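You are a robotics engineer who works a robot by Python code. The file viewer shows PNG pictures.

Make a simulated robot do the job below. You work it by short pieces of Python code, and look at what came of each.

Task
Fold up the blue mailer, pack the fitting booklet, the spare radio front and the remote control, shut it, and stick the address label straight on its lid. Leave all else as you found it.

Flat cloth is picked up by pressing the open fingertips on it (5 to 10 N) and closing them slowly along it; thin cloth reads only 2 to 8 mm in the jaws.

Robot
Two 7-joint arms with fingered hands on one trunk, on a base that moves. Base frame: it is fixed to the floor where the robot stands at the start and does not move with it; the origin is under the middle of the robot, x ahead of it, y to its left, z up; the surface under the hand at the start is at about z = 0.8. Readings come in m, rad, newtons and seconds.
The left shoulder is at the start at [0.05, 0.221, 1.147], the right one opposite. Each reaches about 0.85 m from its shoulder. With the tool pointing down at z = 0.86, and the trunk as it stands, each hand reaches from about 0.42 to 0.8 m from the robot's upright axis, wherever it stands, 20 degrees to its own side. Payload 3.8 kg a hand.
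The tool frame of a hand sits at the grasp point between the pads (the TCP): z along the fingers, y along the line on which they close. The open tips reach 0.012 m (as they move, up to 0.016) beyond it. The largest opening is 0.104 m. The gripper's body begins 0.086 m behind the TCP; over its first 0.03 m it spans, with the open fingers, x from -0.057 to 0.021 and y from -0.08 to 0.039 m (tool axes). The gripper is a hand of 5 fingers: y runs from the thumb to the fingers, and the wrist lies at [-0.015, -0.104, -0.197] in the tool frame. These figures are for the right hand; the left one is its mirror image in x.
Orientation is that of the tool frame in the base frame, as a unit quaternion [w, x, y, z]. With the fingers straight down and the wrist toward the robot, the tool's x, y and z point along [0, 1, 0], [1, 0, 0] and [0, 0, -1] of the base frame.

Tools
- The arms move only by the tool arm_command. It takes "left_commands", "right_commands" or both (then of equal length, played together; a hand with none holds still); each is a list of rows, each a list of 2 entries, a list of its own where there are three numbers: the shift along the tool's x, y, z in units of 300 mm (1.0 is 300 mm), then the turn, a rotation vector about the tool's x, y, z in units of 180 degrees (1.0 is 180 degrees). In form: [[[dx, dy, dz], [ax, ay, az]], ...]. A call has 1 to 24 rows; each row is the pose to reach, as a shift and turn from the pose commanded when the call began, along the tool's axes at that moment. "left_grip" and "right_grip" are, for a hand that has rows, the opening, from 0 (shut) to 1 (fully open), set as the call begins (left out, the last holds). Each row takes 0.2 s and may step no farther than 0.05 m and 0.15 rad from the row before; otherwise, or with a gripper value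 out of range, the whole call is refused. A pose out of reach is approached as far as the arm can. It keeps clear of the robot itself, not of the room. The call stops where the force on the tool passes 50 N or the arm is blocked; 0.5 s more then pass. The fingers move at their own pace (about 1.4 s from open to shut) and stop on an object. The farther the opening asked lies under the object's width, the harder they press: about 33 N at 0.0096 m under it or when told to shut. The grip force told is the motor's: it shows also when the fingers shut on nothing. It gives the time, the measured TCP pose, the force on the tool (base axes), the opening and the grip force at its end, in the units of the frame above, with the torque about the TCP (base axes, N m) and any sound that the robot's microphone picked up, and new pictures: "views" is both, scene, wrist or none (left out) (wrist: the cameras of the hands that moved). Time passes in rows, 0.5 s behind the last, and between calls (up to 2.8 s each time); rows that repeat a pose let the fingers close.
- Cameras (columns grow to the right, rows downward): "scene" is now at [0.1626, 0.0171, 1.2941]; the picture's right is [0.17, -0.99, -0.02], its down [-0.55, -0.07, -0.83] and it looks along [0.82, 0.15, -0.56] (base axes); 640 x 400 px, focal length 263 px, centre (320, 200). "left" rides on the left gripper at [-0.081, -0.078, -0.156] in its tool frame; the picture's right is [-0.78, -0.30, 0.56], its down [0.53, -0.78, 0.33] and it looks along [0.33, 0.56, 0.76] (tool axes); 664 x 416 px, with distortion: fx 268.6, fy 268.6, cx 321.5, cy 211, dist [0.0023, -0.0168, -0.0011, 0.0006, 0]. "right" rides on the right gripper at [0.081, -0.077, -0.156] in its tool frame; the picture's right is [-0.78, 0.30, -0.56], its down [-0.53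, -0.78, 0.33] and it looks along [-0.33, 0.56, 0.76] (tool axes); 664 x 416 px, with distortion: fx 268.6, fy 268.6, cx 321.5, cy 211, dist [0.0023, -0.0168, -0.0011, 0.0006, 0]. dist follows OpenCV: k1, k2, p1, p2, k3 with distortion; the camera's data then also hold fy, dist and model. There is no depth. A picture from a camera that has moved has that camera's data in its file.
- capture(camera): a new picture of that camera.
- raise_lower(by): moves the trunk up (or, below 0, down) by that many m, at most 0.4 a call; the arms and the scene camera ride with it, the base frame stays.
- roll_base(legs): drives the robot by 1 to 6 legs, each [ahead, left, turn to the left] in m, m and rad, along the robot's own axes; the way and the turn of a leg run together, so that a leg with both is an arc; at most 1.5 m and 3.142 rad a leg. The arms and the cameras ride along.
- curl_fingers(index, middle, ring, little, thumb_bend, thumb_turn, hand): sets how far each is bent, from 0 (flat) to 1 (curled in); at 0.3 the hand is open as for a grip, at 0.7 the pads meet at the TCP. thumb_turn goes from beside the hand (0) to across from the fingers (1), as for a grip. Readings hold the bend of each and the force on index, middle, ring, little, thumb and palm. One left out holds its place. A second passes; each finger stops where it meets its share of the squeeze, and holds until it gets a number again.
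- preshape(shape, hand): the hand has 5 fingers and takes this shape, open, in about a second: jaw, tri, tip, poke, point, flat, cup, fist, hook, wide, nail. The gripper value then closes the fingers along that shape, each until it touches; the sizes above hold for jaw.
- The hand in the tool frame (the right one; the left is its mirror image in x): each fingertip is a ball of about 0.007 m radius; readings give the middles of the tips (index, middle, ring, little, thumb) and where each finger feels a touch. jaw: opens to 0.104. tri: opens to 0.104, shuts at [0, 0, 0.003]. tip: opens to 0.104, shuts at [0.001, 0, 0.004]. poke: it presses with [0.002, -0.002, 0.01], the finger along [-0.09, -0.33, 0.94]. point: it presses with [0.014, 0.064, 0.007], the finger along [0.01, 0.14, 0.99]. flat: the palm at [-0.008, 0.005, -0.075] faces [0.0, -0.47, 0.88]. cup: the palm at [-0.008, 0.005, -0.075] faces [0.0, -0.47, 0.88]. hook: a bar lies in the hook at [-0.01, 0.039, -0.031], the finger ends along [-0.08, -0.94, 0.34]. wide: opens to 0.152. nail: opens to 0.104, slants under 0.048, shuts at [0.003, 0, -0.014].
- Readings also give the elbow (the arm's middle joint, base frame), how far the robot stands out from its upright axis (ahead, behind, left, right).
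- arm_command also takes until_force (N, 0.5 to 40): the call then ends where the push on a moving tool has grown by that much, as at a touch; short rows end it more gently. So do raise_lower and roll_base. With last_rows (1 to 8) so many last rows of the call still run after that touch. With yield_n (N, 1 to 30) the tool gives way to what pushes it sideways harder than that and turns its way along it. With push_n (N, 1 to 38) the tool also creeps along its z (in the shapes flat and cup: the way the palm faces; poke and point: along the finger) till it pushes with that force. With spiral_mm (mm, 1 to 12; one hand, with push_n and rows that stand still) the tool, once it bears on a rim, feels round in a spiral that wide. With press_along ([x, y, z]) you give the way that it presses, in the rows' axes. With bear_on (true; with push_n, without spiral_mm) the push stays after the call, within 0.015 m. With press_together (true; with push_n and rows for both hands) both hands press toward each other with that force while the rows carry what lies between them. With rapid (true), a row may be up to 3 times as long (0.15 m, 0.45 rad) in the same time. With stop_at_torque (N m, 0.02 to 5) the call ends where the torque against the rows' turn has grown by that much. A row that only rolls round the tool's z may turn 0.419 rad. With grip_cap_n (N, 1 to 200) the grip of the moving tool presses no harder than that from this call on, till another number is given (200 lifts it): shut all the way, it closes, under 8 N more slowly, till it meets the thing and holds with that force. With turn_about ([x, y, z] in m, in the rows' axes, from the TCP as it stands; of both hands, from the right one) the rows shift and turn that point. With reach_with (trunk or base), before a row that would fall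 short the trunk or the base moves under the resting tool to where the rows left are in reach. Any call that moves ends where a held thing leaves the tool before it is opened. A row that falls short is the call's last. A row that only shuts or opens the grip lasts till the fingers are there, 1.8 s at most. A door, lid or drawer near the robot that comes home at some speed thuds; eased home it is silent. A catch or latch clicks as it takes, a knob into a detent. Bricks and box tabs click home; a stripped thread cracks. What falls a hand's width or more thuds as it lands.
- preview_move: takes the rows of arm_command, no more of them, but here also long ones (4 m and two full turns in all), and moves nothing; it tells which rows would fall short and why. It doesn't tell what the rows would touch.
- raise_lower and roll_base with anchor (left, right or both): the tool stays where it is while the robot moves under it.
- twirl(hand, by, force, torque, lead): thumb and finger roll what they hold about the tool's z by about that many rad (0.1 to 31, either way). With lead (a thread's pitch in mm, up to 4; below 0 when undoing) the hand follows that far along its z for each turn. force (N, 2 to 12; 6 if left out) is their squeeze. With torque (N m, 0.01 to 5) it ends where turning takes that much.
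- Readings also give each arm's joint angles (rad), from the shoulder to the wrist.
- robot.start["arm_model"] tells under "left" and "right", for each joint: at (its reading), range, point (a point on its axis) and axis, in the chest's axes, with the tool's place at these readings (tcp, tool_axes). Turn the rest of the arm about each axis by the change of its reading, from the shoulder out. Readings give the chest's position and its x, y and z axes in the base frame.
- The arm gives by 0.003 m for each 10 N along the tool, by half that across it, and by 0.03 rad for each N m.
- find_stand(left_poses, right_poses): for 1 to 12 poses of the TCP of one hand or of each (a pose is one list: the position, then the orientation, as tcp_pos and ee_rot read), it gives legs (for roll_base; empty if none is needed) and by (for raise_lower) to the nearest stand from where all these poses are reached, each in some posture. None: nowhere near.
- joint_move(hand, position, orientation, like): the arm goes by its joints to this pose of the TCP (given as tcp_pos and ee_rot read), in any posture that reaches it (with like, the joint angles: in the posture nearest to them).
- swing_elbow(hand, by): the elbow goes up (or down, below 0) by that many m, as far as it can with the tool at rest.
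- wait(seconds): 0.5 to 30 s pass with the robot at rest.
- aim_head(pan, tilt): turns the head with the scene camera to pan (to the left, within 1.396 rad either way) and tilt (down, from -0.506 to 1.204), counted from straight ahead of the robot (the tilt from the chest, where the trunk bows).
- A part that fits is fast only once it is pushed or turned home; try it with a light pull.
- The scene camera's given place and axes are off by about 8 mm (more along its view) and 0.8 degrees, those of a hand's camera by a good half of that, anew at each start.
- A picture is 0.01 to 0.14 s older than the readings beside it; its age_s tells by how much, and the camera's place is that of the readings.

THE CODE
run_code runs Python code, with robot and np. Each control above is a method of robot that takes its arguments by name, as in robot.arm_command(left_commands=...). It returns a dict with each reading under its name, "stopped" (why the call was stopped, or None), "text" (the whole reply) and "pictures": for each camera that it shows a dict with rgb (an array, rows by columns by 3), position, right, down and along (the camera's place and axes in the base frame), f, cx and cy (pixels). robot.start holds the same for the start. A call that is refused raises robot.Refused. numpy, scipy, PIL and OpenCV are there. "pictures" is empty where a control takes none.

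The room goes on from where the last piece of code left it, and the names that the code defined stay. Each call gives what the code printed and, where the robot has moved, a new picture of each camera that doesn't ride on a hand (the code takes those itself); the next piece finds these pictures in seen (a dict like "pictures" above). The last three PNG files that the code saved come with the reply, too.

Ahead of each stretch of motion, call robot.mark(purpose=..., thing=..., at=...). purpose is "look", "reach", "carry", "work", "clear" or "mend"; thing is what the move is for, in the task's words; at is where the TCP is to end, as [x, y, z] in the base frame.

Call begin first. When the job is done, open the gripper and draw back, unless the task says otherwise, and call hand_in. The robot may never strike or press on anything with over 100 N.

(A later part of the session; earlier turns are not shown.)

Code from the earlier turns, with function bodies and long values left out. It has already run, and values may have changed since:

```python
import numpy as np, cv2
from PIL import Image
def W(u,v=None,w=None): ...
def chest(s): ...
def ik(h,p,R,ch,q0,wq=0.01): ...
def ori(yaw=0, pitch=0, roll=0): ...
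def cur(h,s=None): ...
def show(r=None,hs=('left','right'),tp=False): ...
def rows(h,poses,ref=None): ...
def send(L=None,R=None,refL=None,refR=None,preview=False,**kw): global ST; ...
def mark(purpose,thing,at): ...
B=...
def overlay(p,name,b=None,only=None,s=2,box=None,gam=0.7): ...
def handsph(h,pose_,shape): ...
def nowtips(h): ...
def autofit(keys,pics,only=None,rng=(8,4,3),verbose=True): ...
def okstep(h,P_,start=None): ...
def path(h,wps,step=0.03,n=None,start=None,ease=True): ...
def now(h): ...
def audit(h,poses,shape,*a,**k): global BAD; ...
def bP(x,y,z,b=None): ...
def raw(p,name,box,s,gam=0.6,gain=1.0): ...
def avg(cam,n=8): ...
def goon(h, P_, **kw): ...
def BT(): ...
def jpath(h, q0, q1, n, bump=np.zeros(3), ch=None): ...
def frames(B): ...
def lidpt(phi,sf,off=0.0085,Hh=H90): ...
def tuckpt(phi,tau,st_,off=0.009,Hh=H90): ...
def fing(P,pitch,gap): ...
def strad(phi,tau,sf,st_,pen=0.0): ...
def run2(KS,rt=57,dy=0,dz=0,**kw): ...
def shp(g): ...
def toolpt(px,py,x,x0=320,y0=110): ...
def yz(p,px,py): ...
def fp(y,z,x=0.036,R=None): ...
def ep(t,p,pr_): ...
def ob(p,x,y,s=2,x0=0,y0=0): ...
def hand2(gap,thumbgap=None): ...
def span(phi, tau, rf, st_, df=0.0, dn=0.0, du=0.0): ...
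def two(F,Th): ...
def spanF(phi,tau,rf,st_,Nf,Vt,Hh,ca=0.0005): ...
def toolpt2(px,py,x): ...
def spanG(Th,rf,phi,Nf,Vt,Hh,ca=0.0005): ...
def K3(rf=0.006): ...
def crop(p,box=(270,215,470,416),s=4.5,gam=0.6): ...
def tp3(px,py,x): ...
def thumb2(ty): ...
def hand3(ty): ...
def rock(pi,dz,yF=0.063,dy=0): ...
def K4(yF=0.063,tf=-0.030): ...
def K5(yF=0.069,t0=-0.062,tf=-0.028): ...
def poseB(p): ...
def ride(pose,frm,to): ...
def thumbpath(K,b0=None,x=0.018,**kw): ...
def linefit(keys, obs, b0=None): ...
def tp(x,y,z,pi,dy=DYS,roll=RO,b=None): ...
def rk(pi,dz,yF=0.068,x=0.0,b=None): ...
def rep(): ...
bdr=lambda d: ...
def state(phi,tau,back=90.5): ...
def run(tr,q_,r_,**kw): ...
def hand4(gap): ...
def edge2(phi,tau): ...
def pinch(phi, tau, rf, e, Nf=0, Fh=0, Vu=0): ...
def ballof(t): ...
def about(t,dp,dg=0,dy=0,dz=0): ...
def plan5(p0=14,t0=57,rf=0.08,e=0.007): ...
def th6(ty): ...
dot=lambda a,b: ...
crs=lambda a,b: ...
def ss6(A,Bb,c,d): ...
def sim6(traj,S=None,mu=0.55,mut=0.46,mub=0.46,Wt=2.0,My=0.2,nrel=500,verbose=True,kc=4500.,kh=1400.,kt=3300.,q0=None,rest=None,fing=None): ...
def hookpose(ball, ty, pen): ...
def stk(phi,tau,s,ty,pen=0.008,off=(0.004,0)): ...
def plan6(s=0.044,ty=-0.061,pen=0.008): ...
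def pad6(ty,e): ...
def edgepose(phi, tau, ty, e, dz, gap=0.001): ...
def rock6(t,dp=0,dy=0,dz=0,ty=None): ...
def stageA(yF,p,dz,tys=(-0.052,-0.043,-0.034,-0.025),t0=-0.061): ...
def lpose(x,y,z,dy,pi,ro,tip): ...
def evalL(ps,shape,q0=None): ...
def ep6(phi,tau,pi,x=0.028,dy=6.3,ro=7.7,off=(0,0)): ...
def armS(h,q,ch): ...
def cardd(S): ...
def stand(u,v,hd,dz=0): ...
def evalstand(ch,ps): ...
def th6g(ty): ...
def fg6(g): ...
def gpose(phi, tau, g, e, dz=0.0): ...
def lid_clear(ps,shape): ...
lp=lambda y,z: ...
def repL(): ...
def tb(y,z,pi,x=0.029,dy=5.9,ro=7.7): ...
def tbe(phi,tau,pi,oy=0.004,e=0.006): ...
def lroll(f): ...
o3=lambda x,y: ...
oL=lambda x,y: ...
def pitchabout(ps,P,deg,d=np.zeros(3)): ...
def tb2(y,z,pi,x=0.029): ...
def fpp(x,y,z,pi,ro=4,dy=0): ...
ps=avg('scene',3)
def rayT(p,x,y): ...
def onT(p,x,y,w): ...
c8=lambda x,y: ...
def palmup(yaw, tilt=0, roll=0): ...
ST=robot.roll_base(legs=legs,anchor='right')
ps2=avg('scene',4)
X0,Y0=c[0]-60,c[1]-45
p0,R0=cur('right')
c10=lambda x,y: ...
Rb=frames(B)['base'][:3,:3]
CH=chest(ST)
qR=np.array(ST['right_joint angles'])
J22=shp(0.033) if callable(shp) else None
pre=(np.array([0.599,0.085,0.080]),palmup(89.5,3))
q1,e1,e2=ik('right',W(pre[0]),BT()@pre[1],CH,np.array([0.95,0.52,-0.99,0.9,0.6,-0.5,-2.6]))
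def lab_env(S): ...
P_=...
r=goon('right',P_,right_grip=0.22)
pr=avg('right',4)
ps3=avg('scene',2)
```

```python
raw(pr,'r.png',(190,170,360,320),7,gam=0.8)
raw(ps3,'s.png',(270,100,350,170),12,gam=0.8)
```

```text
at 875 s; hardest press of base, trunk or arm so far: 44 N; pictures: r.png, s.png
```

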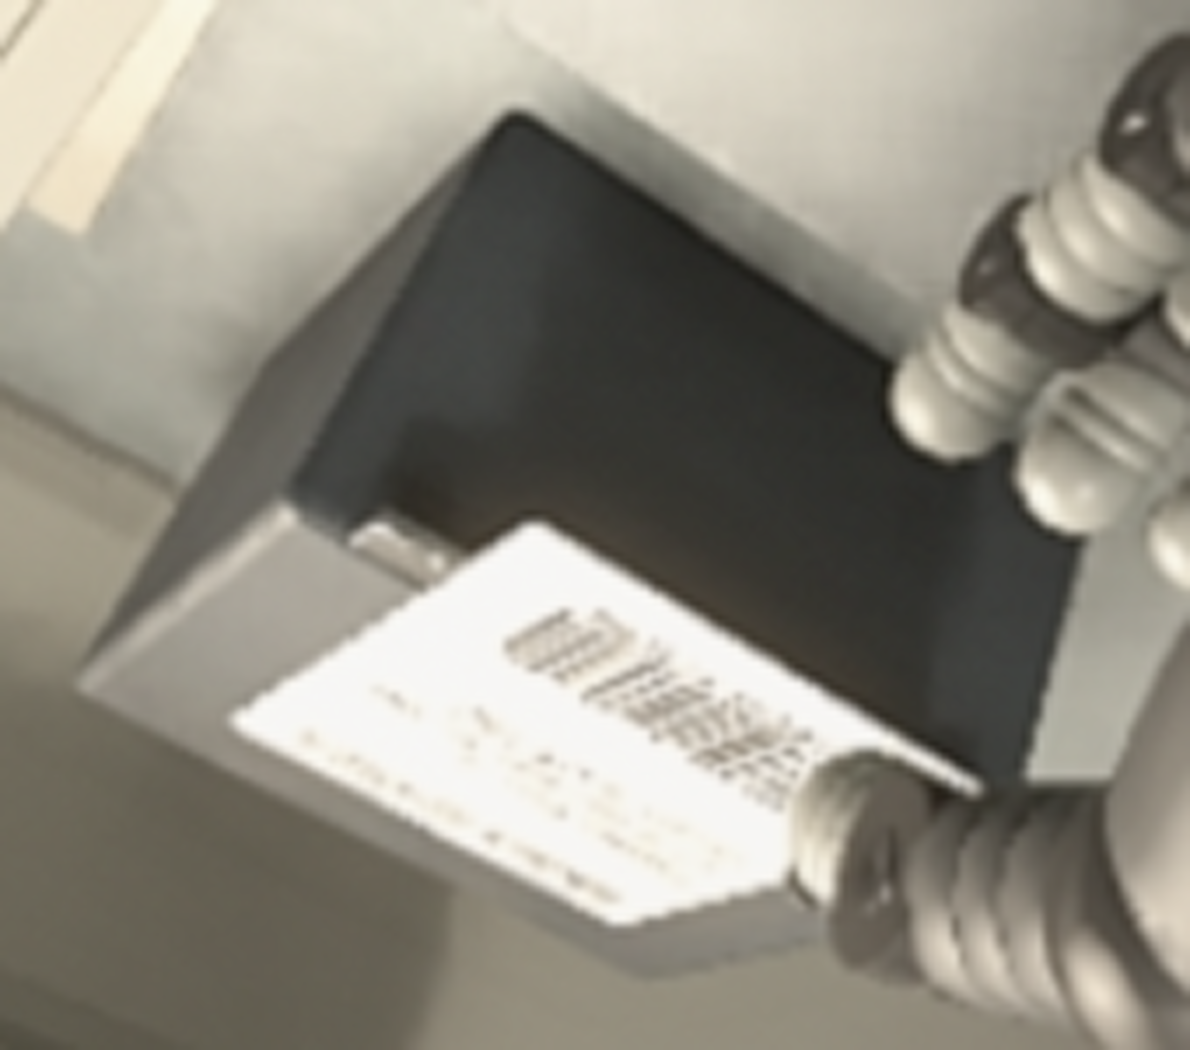

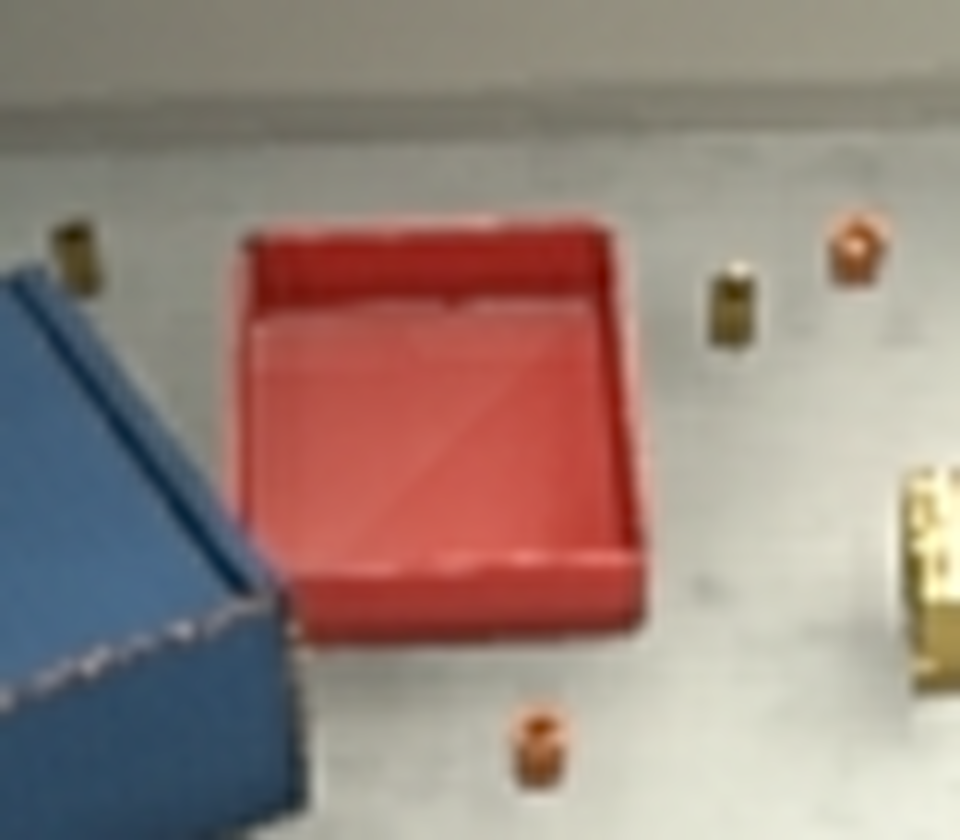

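```python
c7=lambda x,y:(190+(x+.5)/7-.5,170+(y+.5)/7-.5)
def triT(obs):
    A=np.zeros((3,3));b=np.zeros(3);R_=[]
    for p,x,y,w in obs:
        o,d=rayT(p,x,y);M=(np.eye(3)-np.outer(d,d))*w;A+=M;b+=M@o;R_.append((o,d))
    P=np.linalg.solve(A,b);return P,[round(float(np.linalg.norm(np.cross(P-o,d)))*1e3,1) for o,d in R_]
cor={'FR':((536,521),(798,498),(690,402)),'FL':((985,788),(555,503),(503,425)),'BR':((228,721),(718,281),(583,242)),'BL':((618,925),(490,290),(405,257)),'topFR':((290,505),(833,432),(695,350)),'topBR':((78,688),(750,246),(597,211)),'botFR':((515,108),(775,620),(640,498))}
LC={}
for k,(a,b,c) in cor.items():
    P,res_=triT([(pr,*c7(*a),9),(ps2,*c10(*b),1),(ps,*c8(*c),1)]);LC[k]=P;print(k,P.round(4),res_)
print(onT(pr,*c7(515,108),0).round(4))
for w in (0.069,0.071,0.073): print(w,[onT(pr,*c7(*q),w).round(4)[:2].tolist() for q in [v[0] for v in cor.values()][:6]+[(385,515)]])
```

```text
FR [0.6306 0.1313 0.0772] [0.2, 1.6, 1.7]
FL [0.5585 0.139  0.0735] [0.2, 1.0, 1.9]
BR [0.6333 0.2436 0.0777] [0.6, 3.2, 1.9]
BL [0.5576 0.2466 0.0772] [0.3, 2.1, 1.6]
topFR [0.6511 0.1672 0.0744] [0.3, 1.6, 1.2]
topBR [0.6531 0.2716 0.0748] [0.2, 1.4, 0.7]
botFR [0.6514 0.1651 0.0038] [0.1, 1.8, 1.6]
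[0.6507 0.17   0.    ]
0.069 [[0.6265, 0.147], [0.5529, 0.1484], [0.6291, 0.2691], [0.5475, 0.2716], [0.6495, 0.1788], [0.6514, 0.2903], [0.6398, 0.167]]
0.071 [[0.6275, 0.1431], [0.5553, 0.1444], [0.63, 0.2628], [0.55, 0.2653], [0.65, 0.1742], [0.652, 0.2836], [0.6406, 0.1627]]
0.073 [[0.6285, 0.1391], [0.5577, 0.1404], [0.631, 0.2566], [0.5525, 0.2589], [0.6506, 0.1697], [0.6525, 0.277], [0.6413, 0.1584]]
at 875 s; hardest press of base, trunk or arm so far: 44 N; pictures: none, as the robot has not moved
```

```python
gP=(np.array([0.5955,0.1425,0.0745]),palmup(90.3,0))
P_=path('right',[(np.array([0.596,0.12,0.0755]),palmup(90.3,0.5)),gP],step=0.018);print(len(P_))
S,q2=audit('right',P_,nowtips('right'),bs=B);print(lab_env(handsph('right',gP,nowtips('right'))))
r=send(R=P_+[gP]);cmd=gP;show(hs=('right',),tp=True)
pr_g=avg('right',3);raw(pr_g,'r.png',(230,130,420,330),5.5,gam=0.8)
```

```text
4
right err 0.000 {} min|j6| 0.20 limit j3 0.35 q [ 1.41  0.51 -2.21  0.78  0.49 -0.2  -1.46]
{'disp': (0.006, 'f0tip'), 'rcard': (0.086, 'f0'), 'low': (0.01, 'f0')}
t 876.3 stopped: None []
  right [0.5948 0.1406 0.0806] [-89.8 -89.8  -0.4] F [-0.5 -1.3 10.1] gap 0.03 ff [0.1, 9.4, 0.0, 0.1, 0.0, 0.1] elb [ 0.63 -0.32  0.37] [('right_touch', [None, [-0.0108, 0.0565, -0.0331], None, None, None])]
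   tips [[0.6005, 0.1447, 0.0566], [0.5839, 0.1446, 0.0591], [0.5669, 0.1409, 0.0565], [0.5519, 0.1275, 0.0533], [0.5951, 0.1434, 0.1049]] bend [0.57, 0.59, 0.57, 0.57, 0.59, 1.0]
at 876 s; hardest press of base, trunk or arm so far: 44 N; pictures: scene, r.png
```

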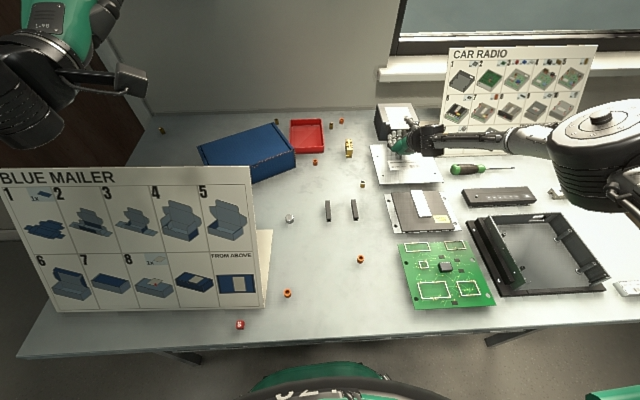

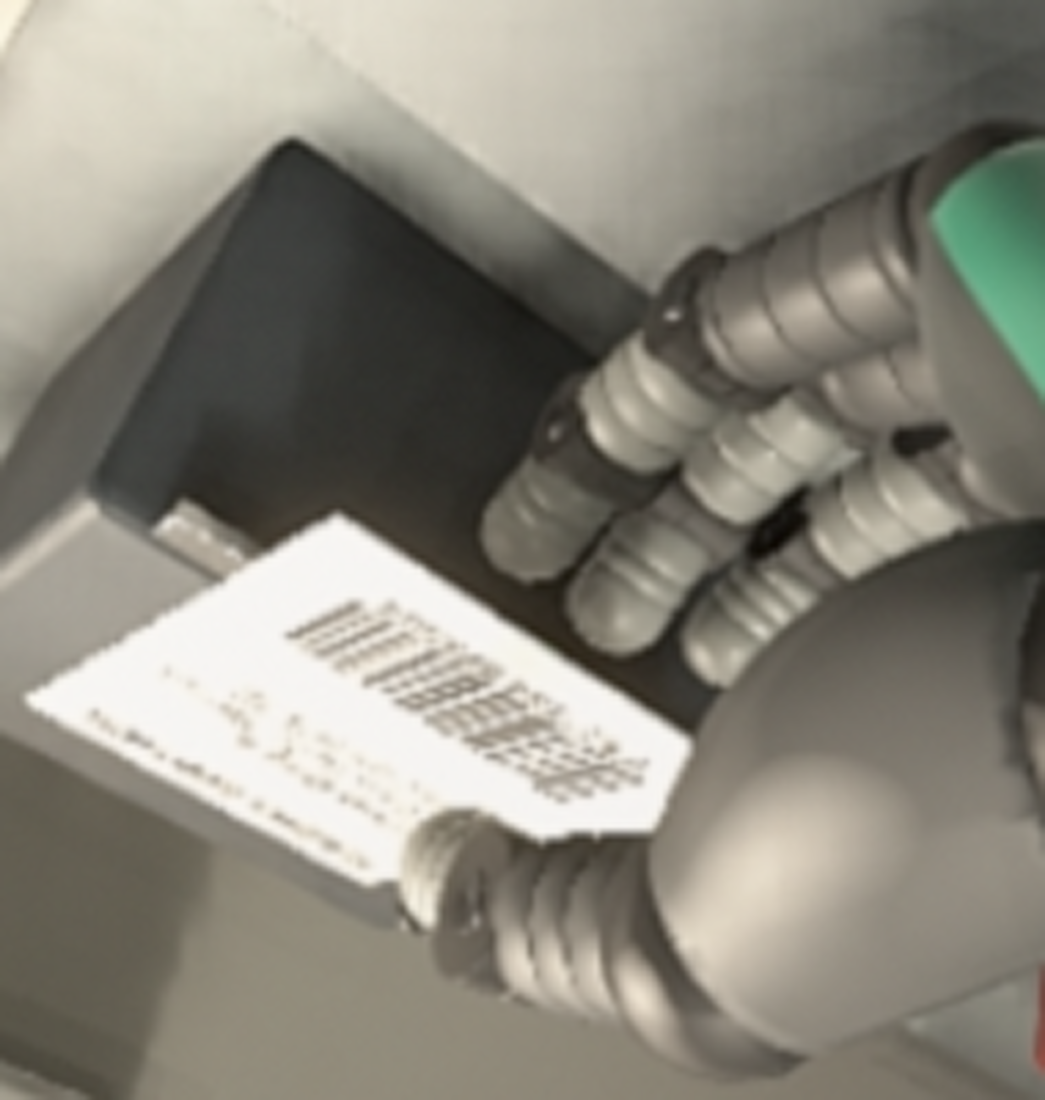

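```python
mark('mend','address label',gP[0])
g2=(np.array([0.5955,0.1445,0.0775]),palmup(90.3,9))
P_=[(np.array([0.5955,0.143,0.079]),palmup(90.3,4.5)),g2]
r=send(R=P_,refR=cmd,right_grip=0.11);cmd=g2;show(hs=('right',),tp=True)
pr_g2=avg('right',3);raw(pr_g2,'r.png',(230,130,420,330),5.5,gam=0.8)
ps4=avg('scene',2)
a=cv2.resize(ps3['rgb'][125:200,355:460],None,fx=6,fy=6,interpolation=cv2.INTER_CUBIC);b=cv2.resize(ps4['rgb'][125:200,355:460],None,fx=6,fy=6,interpolation=cv2.INTER_CUBIC);Image.fromarray(np.hstack([a,b])).save('s.png')
```

```text
t 877.3 stopped: None []
  right [0.5955 0.1424 0.0787] [-89.7 -81.2  -0.3] F [-0.1  0.2 -0.5] gap 0.0183 ff [0.1, 0.0, 0.0, 0.0, 0.1, 0.1] elb [ 0.6 -0.3  0.4] []
   tips [[0.6011, 0.1432, 0.0664], [0.5844, 0.1433, 0.0652], [0.567, 0.1402, 0.0627], [0.5524, 0.127, 0.0624], [0.5959, 0.1448, 0.0869]] bend [0.67, 0.65, 0.64, 0.64, 0.64, 1.0]
at 877 s; hardest press of base, trunk or arm so far: 44 N; pictures: scene, r.png, s.png
```

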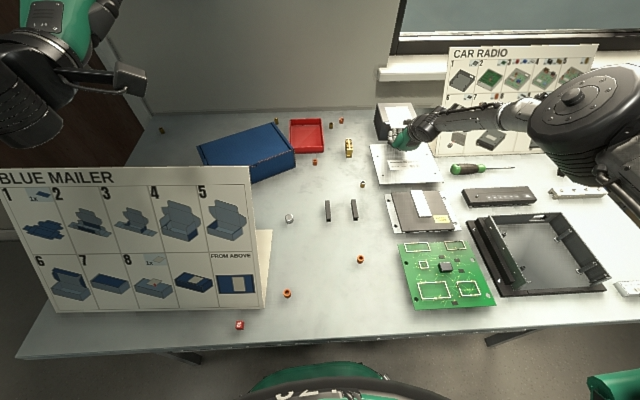

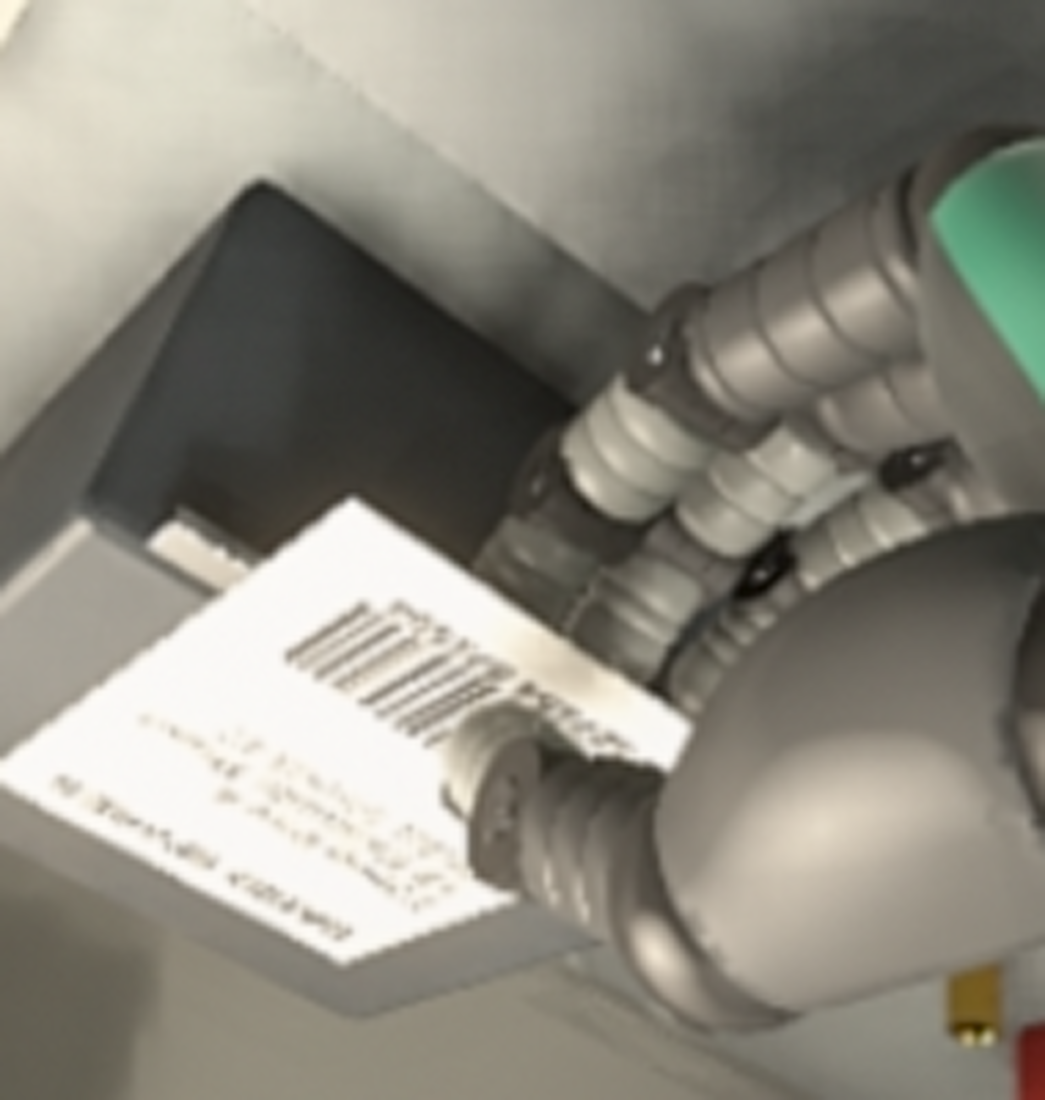

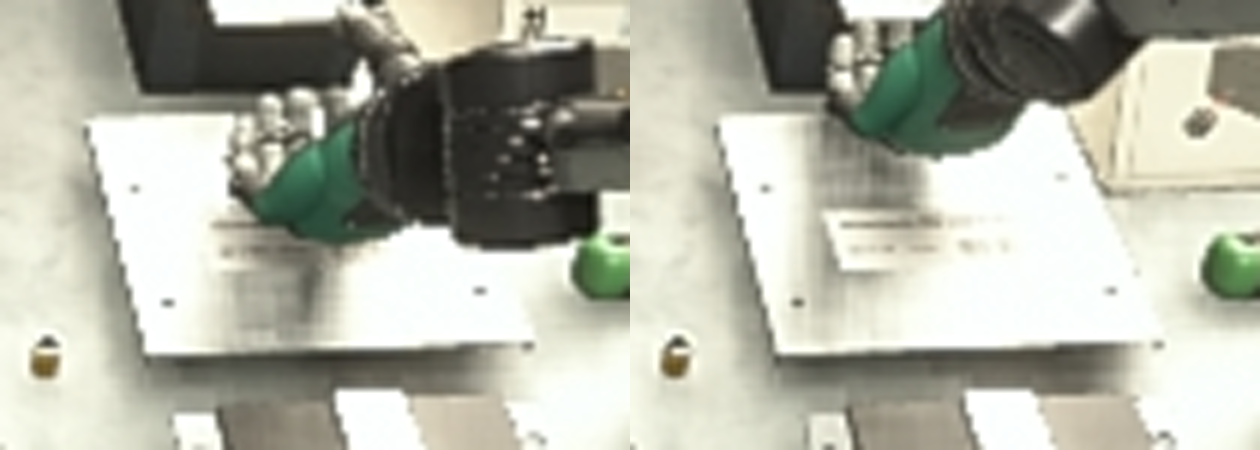

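```python
c55=lambda x,y:(230+(x+.5)/5.5-.5,130+(y+.5)/5.5-.5)
for k,a,b,c in (('FR',(536,521),(336,512),(353,495)),('BR',(228,721),(22,700),(-3,768)),('BL',(618,925),(372,886),(345,966)),('plate',(385,515),(187,497),(180,507)),('botFR',(515,108),(292,137),(260,178))):
    P,res_=triT([(pr,*c7(*a),4),(pr_g,*c55(*b),4),(pr_g2,*c55(*c),4)]);print(k,P.round(4),res_)
    if k in cor: P,res_=triT([(pr_g2,*c55(*c),16),(pr_g,*c55(*b),16),(ps2,*c10(*cor[k][1]),1),(ps,*c8(*cor[k][2]),1)]);print('   +scene',P.round(4),res_)
for w in (0.072,0.074,0.076): print(w,[onT(pr_g2,*c55(*q),w).round(4)[:2].tolist() for q in ((353,495),(680,703),(-3,768),(345,966),(180,507))])
```

```text
FR [0.6312 0.1298 0.0783] [0.5, 0.9, 0.7]
   +scene [0.6312 0.1301 0.0784] [0.9, 0.7, 2.4, 0.7]
BR [0.6367 0.2201 0.0852] [0.5, 0.5, 0.0]
   +scene [0.6332 0.2389 0.0785] [1.6, 1.1, 4.8, 3.7]
BL [0.5587 0.2431 0.0784] [0.4, 1.1, 0.8]
   +scene [0.5575 0.2455 0.0778] [1.0, 1.0, 1.9, 1.9]
plate [0.6429 0.1524 0.0756] [0.5, 0.7, 1.1]
botFR [0.651  0.1645 0.0049] [0.7, 1.3, 0.6]
   +scene [0.6509 0.1634 0.0064] [0.9, 0.9, 1.2, 2.4]
0.072 [[0.6291, 0.1369], [0.5755, 0.1369], [0.6309, 0.2493], [0.5522, 0.2579], [0.6429, 0.1573]]
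0.074 [[0.6301, 0.1345], [0.5774, 0.1345], [0.6318, 0.2448], [0.5545, 0.2533], [0.6435, 0.1545]]
0.076 [[0.631, 0.1321], [0.5793, 0.1321], [0.6327, 0.2404], [0.5568, 0.2487], [0.6442, 0.1517]]
at 877 s; hardest press of base, trunk or arm so far: 44 N; pictures: none, as the robot has not moved
```

```python
mark('reach','address label',cmd[0])
g3=(cmd[0]+[0,-0.0005,-0.001],cmd[1])
r=send(R=[g3,g3,g3],refR=cmd,right_grip=0.0,grip_cap_n=12);cmd=g3;show(hs=('right',),tp=True);print(ST['right_gripper_force'],nowtips('right'))
pr_c=avg('right',2);raw(pr_c,'r.png',(200,130,420,350),5,gam=0.8)
```

```text
t 878.4 stopped: None []
  right [0.5943 0.1421 0.077 ] [-89.6 -81.2  -0.4] F [0.6 0.6 0. ] gap 0.0 ff [1.6, 0.3, 1.0, 0.0, 3.3, 0.0] elb [ 0.6  -0.31  0.4 ] [('right_mean force', [0.39, -0.05, -0.11]), ('right_touch', [[0.0062, -0.0005, 0.0039], None, [-0.0276, -0.0023, 0.0007], None, [0.0001, -0.0021, 0.0052]])]
   tips [[0.6007, 0.1462, 0.0707], [0.5837, 0.1451, 0.0714], [0.5661, 0.1422, 0.074], [0.5526, 0.1289, 0.0749], [0.595, 0.1476, 0.0843]] bend [0.69, 0.7, 0.71, 0.71, 0.7, 1.0]
12.2 [[ 0.0064  0.0056  0.005 ]
 [-0.0106  0.0051  0.0039]
 [-0.0282  0.0031  0.0008]
 [-0.0418  0.0043 -0.0124]
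 [ 0.0007 -0.0081  0.0043]]
at 878 s; hardest press of base, trunk or arm so far: 44 N; pictures: scene, r.png
```

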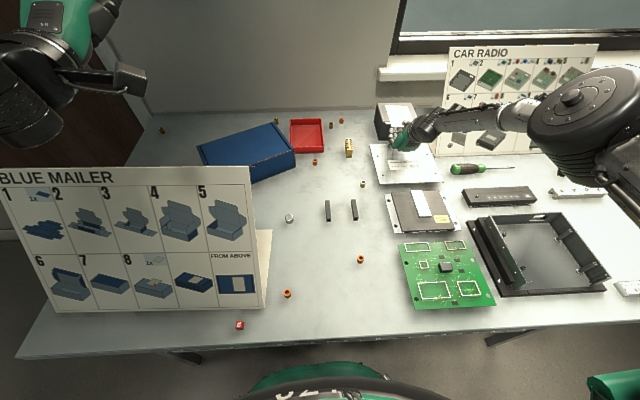

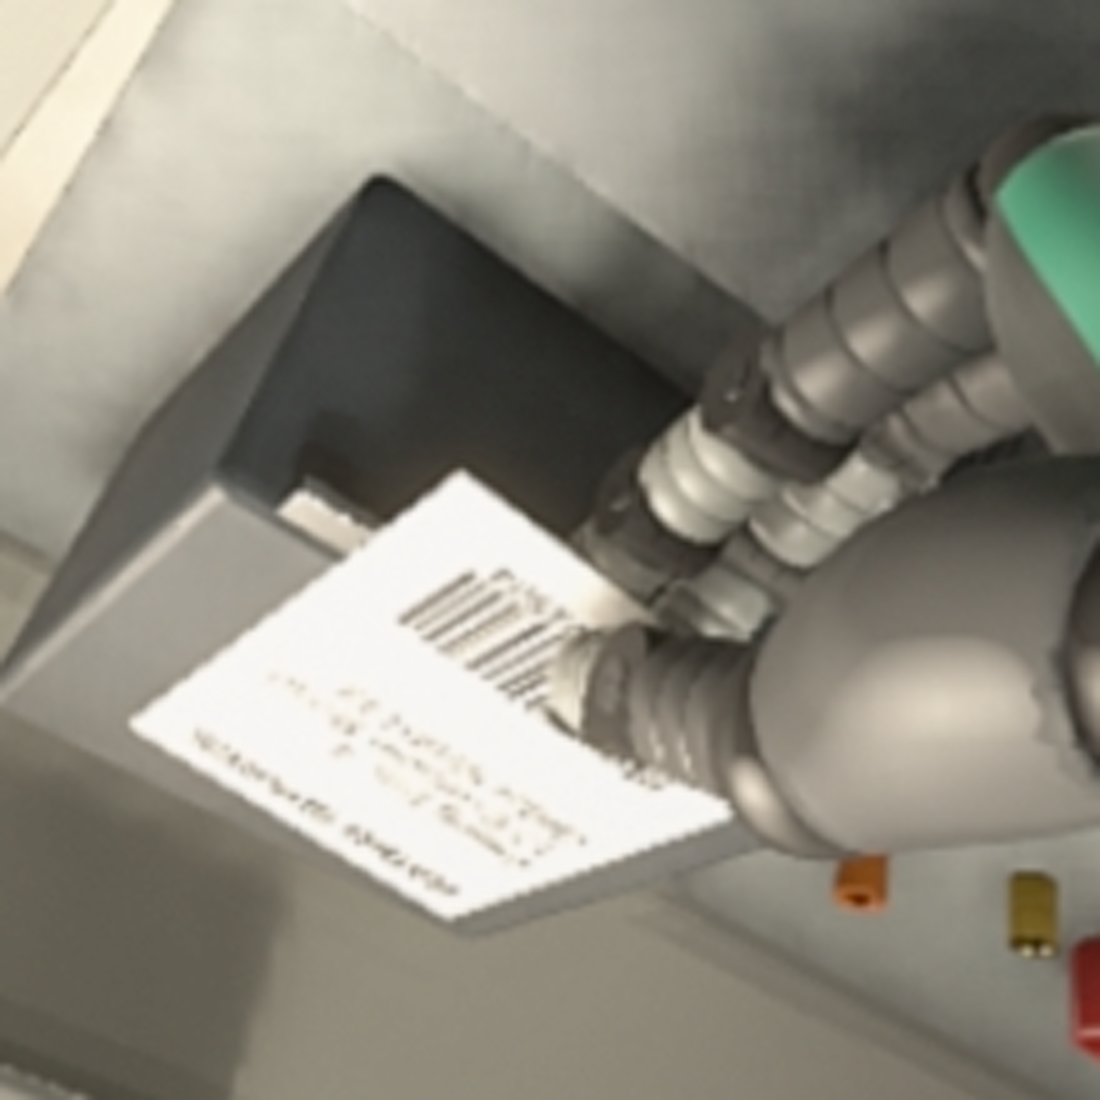

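```python
mark('carry','address label',bP(0.018,-0.05,0.10))
P_=[(cmd[0]+d,cmd[1]) for d in ([0,-0.002,0.003],[0,-0.007,0.010],[0,-0.016,0.022],[-0.003,-0.028,0.036],[-0.006,-0.036,0.045])]
r=send(R=P_,refR=cmd);cmd=P_[-1];show(hs=('right',));print(ST['right_gripper_force'],ST['right_joint angles'])
pr_l=avg('right',3);raw(pr_l,'r.png',(200,130,420,350),5,gam=0.8)
ps5=avg('scene',3);raw(ps5,'s.png',(350,70,450,160),10,gam=1.3)
```

```text
t 880.6 stopped: None []
  right [0.5886 0.1051 0.123 ] [-89.8 -81.2  -0.3] F [0.1 0.8 0.5] gap 0.0 ff [7.3, 1.7, 1.2, 0.1, 10.0, 0.0] elb [ 0.66 -0.33  0.45] [('right_touch', [[0.0063, 0.0, 0.0037], [-0.0099, -0.0016, 0.002], [-0.0263, -0.0049, -0.0014], None, [-0.0002, -0.0004, 0.0035]])]
11.7 [1.726, 0.648, -2.395, 1.189, 1.007, -0.339, -1.859]
at 881 s; hardest press of base, trunk or arm so far: 44 N; pictures: scene, r.png, s.png
```

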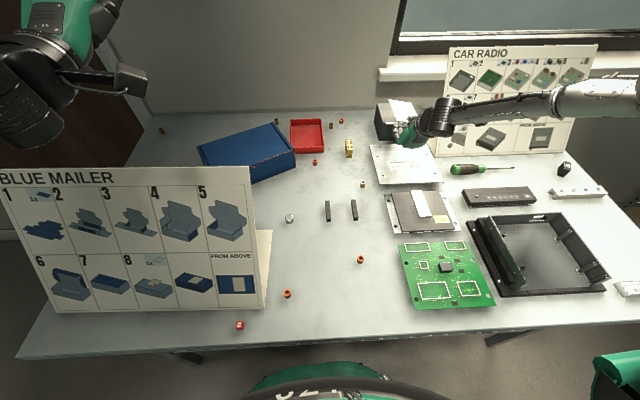

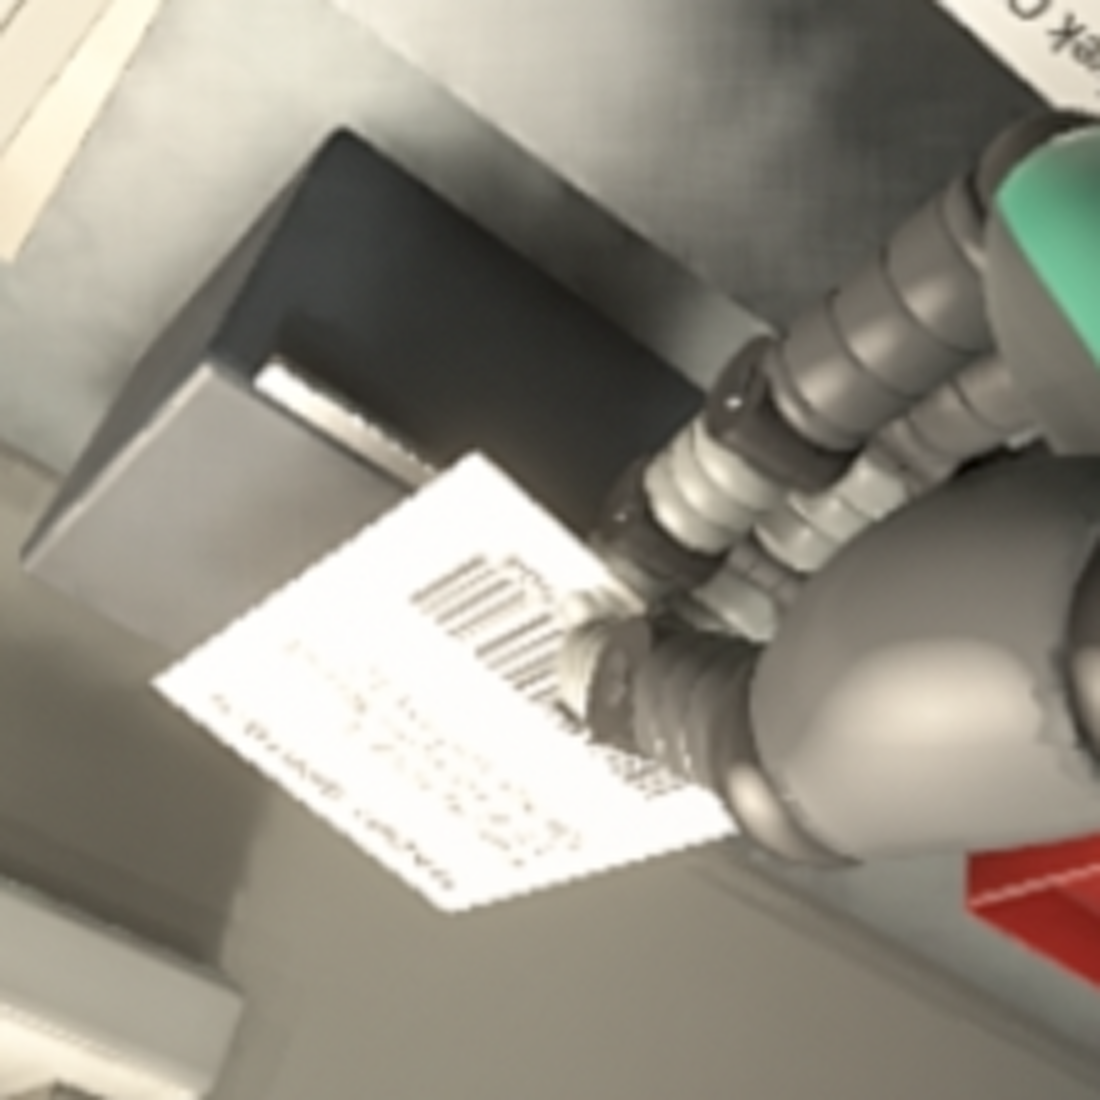

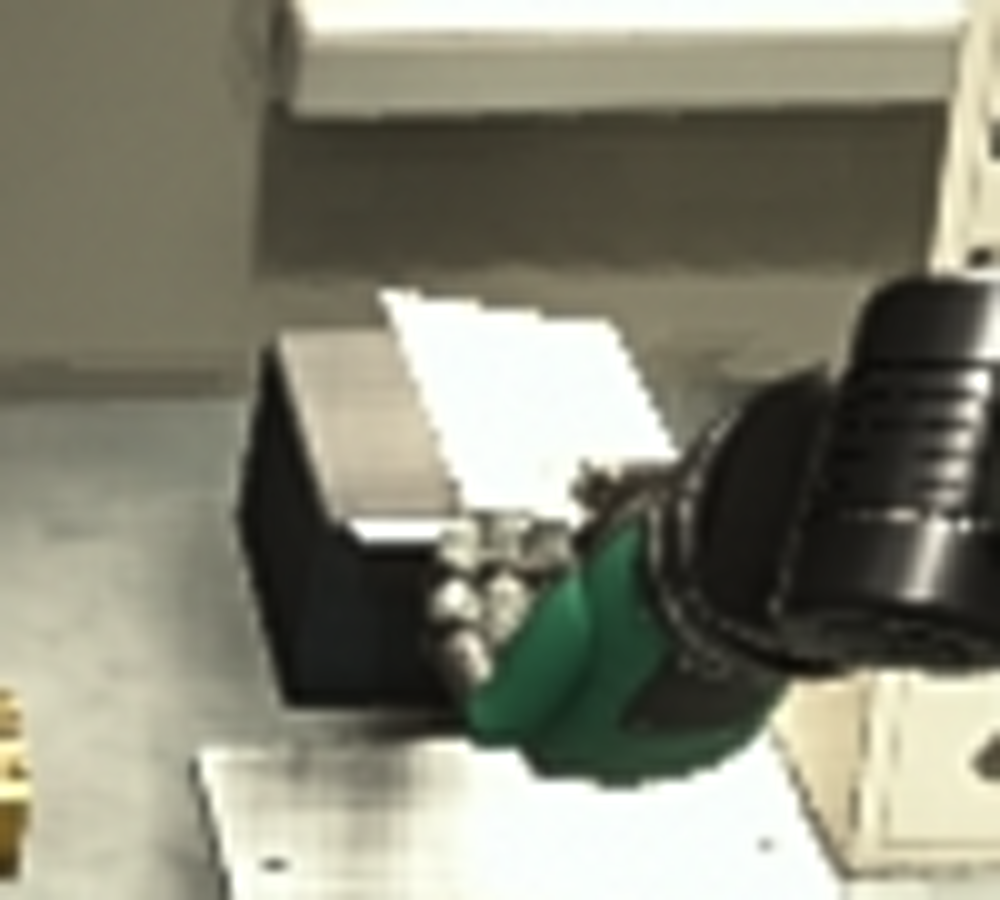

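```python
import inspect
pw=avg('right',8); psn=avg('scene',8)
raw(pw,'a.png',(0,0,664,416),2,0.8)
raw(psn,'b.png',(0,0,640,400),2,0.8)
raw(pw,'c.png',(200,130,440,330),5,0.8)
print(cur('right'),ST['right_opening'] if 'right_opening' in ST else [k for k in ST])
```

```text
(array([0.5886495 , 0.10508246, 0.123     ]), array([[ 0.99997205, -0.00534602, -0.00522772],
       [ 0.00434381, -0.1537278 ,  0.98810369],
       [-0.00608607, -0.98809877, -0.15370028]])) ['stopped', 'text', 't', 'left_tcp_pos', 'left_ee_rot', 'left_ft_force', 'left_torque', 'left_finger_gap', 'left_gripper_force', 'left_shape', 'left_bend', 'left_finger forces', 'left_fingertips', 'left_joint angles', 'left_elbow', 'right_tcp_pos', 'right_ee_rot', 'right_ft_force', 'right_torque', 'right_finger_gap', 'right_gripper_force', 'right_shape', 'right_bend', 'right_finger forces', 'right_fingertips', 'right_touch', 'right_joint angles', 'right_elbow', "right joints allow a turn about the tool's z of", 'trunk travel left (down, up)', 'robot x, y, heading', 'stands out', 'chest position', 'chest axes', 'head pan, tilt', 'hardest press of base, trunk or arm so far', 'stops so far', 'pictures']
at 881 s; hardest press of base, trunk or arm so far: 44 N; pictures: a.png, b.png, c.png
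```

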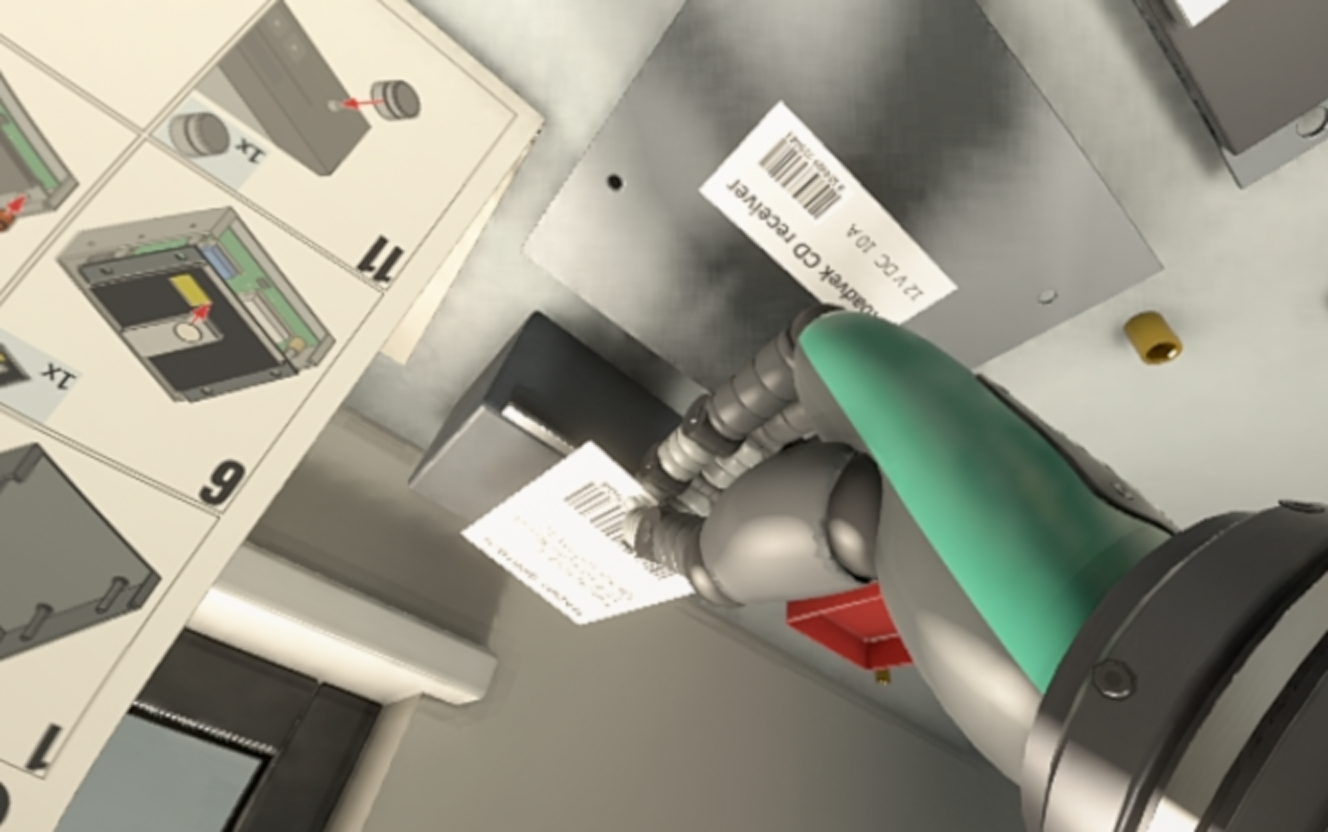

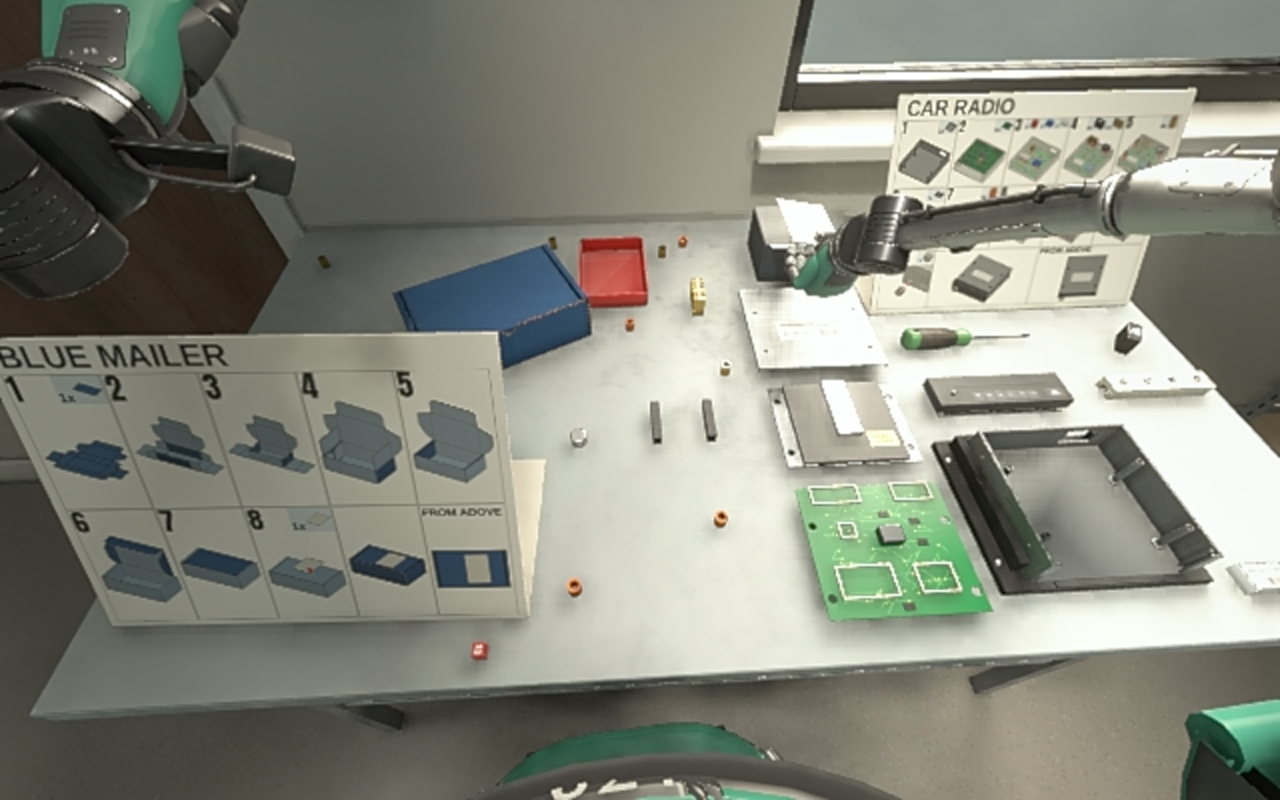

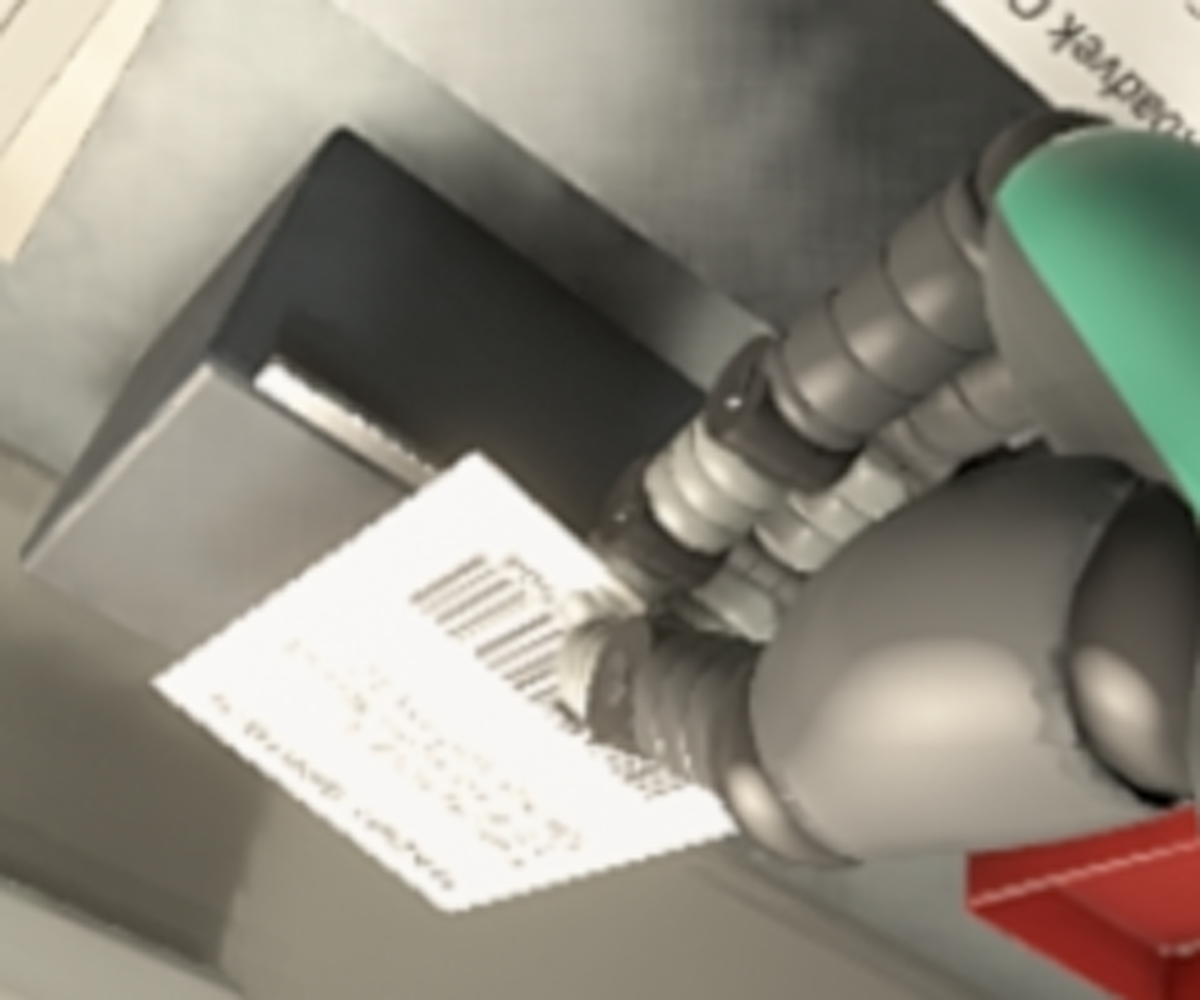

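```python
pl=avg('left',4)
raw(pl,'a.png',(0,0,664,416),2,0.8)
raw(psn,'b.png',(370,85,450,155),14,1.6)
raw(pw,'c.png',(220,210,360,320),9,2.5)
print(ST['right_fingertips'],ST['right_touch'],ST['right_finger forces'],ST['right_finger_gap'],ST['right_gripper_force'])
```

```text
[[0.0053, 0.0047, 0.0055], [-0.0116, 0.0033, 0.0027], [-0.0266, 0.0007, -0.0003], [-0.0431, 0.0019, -0.0119], [0.0014, -0.0059, 0.0028]] [[0.0063, 0.0, 0.0037], [-0.0099, -0.0016, 0.002], [-0.0263, -0.0049, -0.0014], None, [-0.0002, -0.0004, 0.0035]] [7.3, 1.7, 1.2, 0.1, 10.0, 0.0] 0.0 11.7
at 881 s; hardest press of base, trunk or arm so far: 44 N; pictures: a.png, b.png, c.png
```

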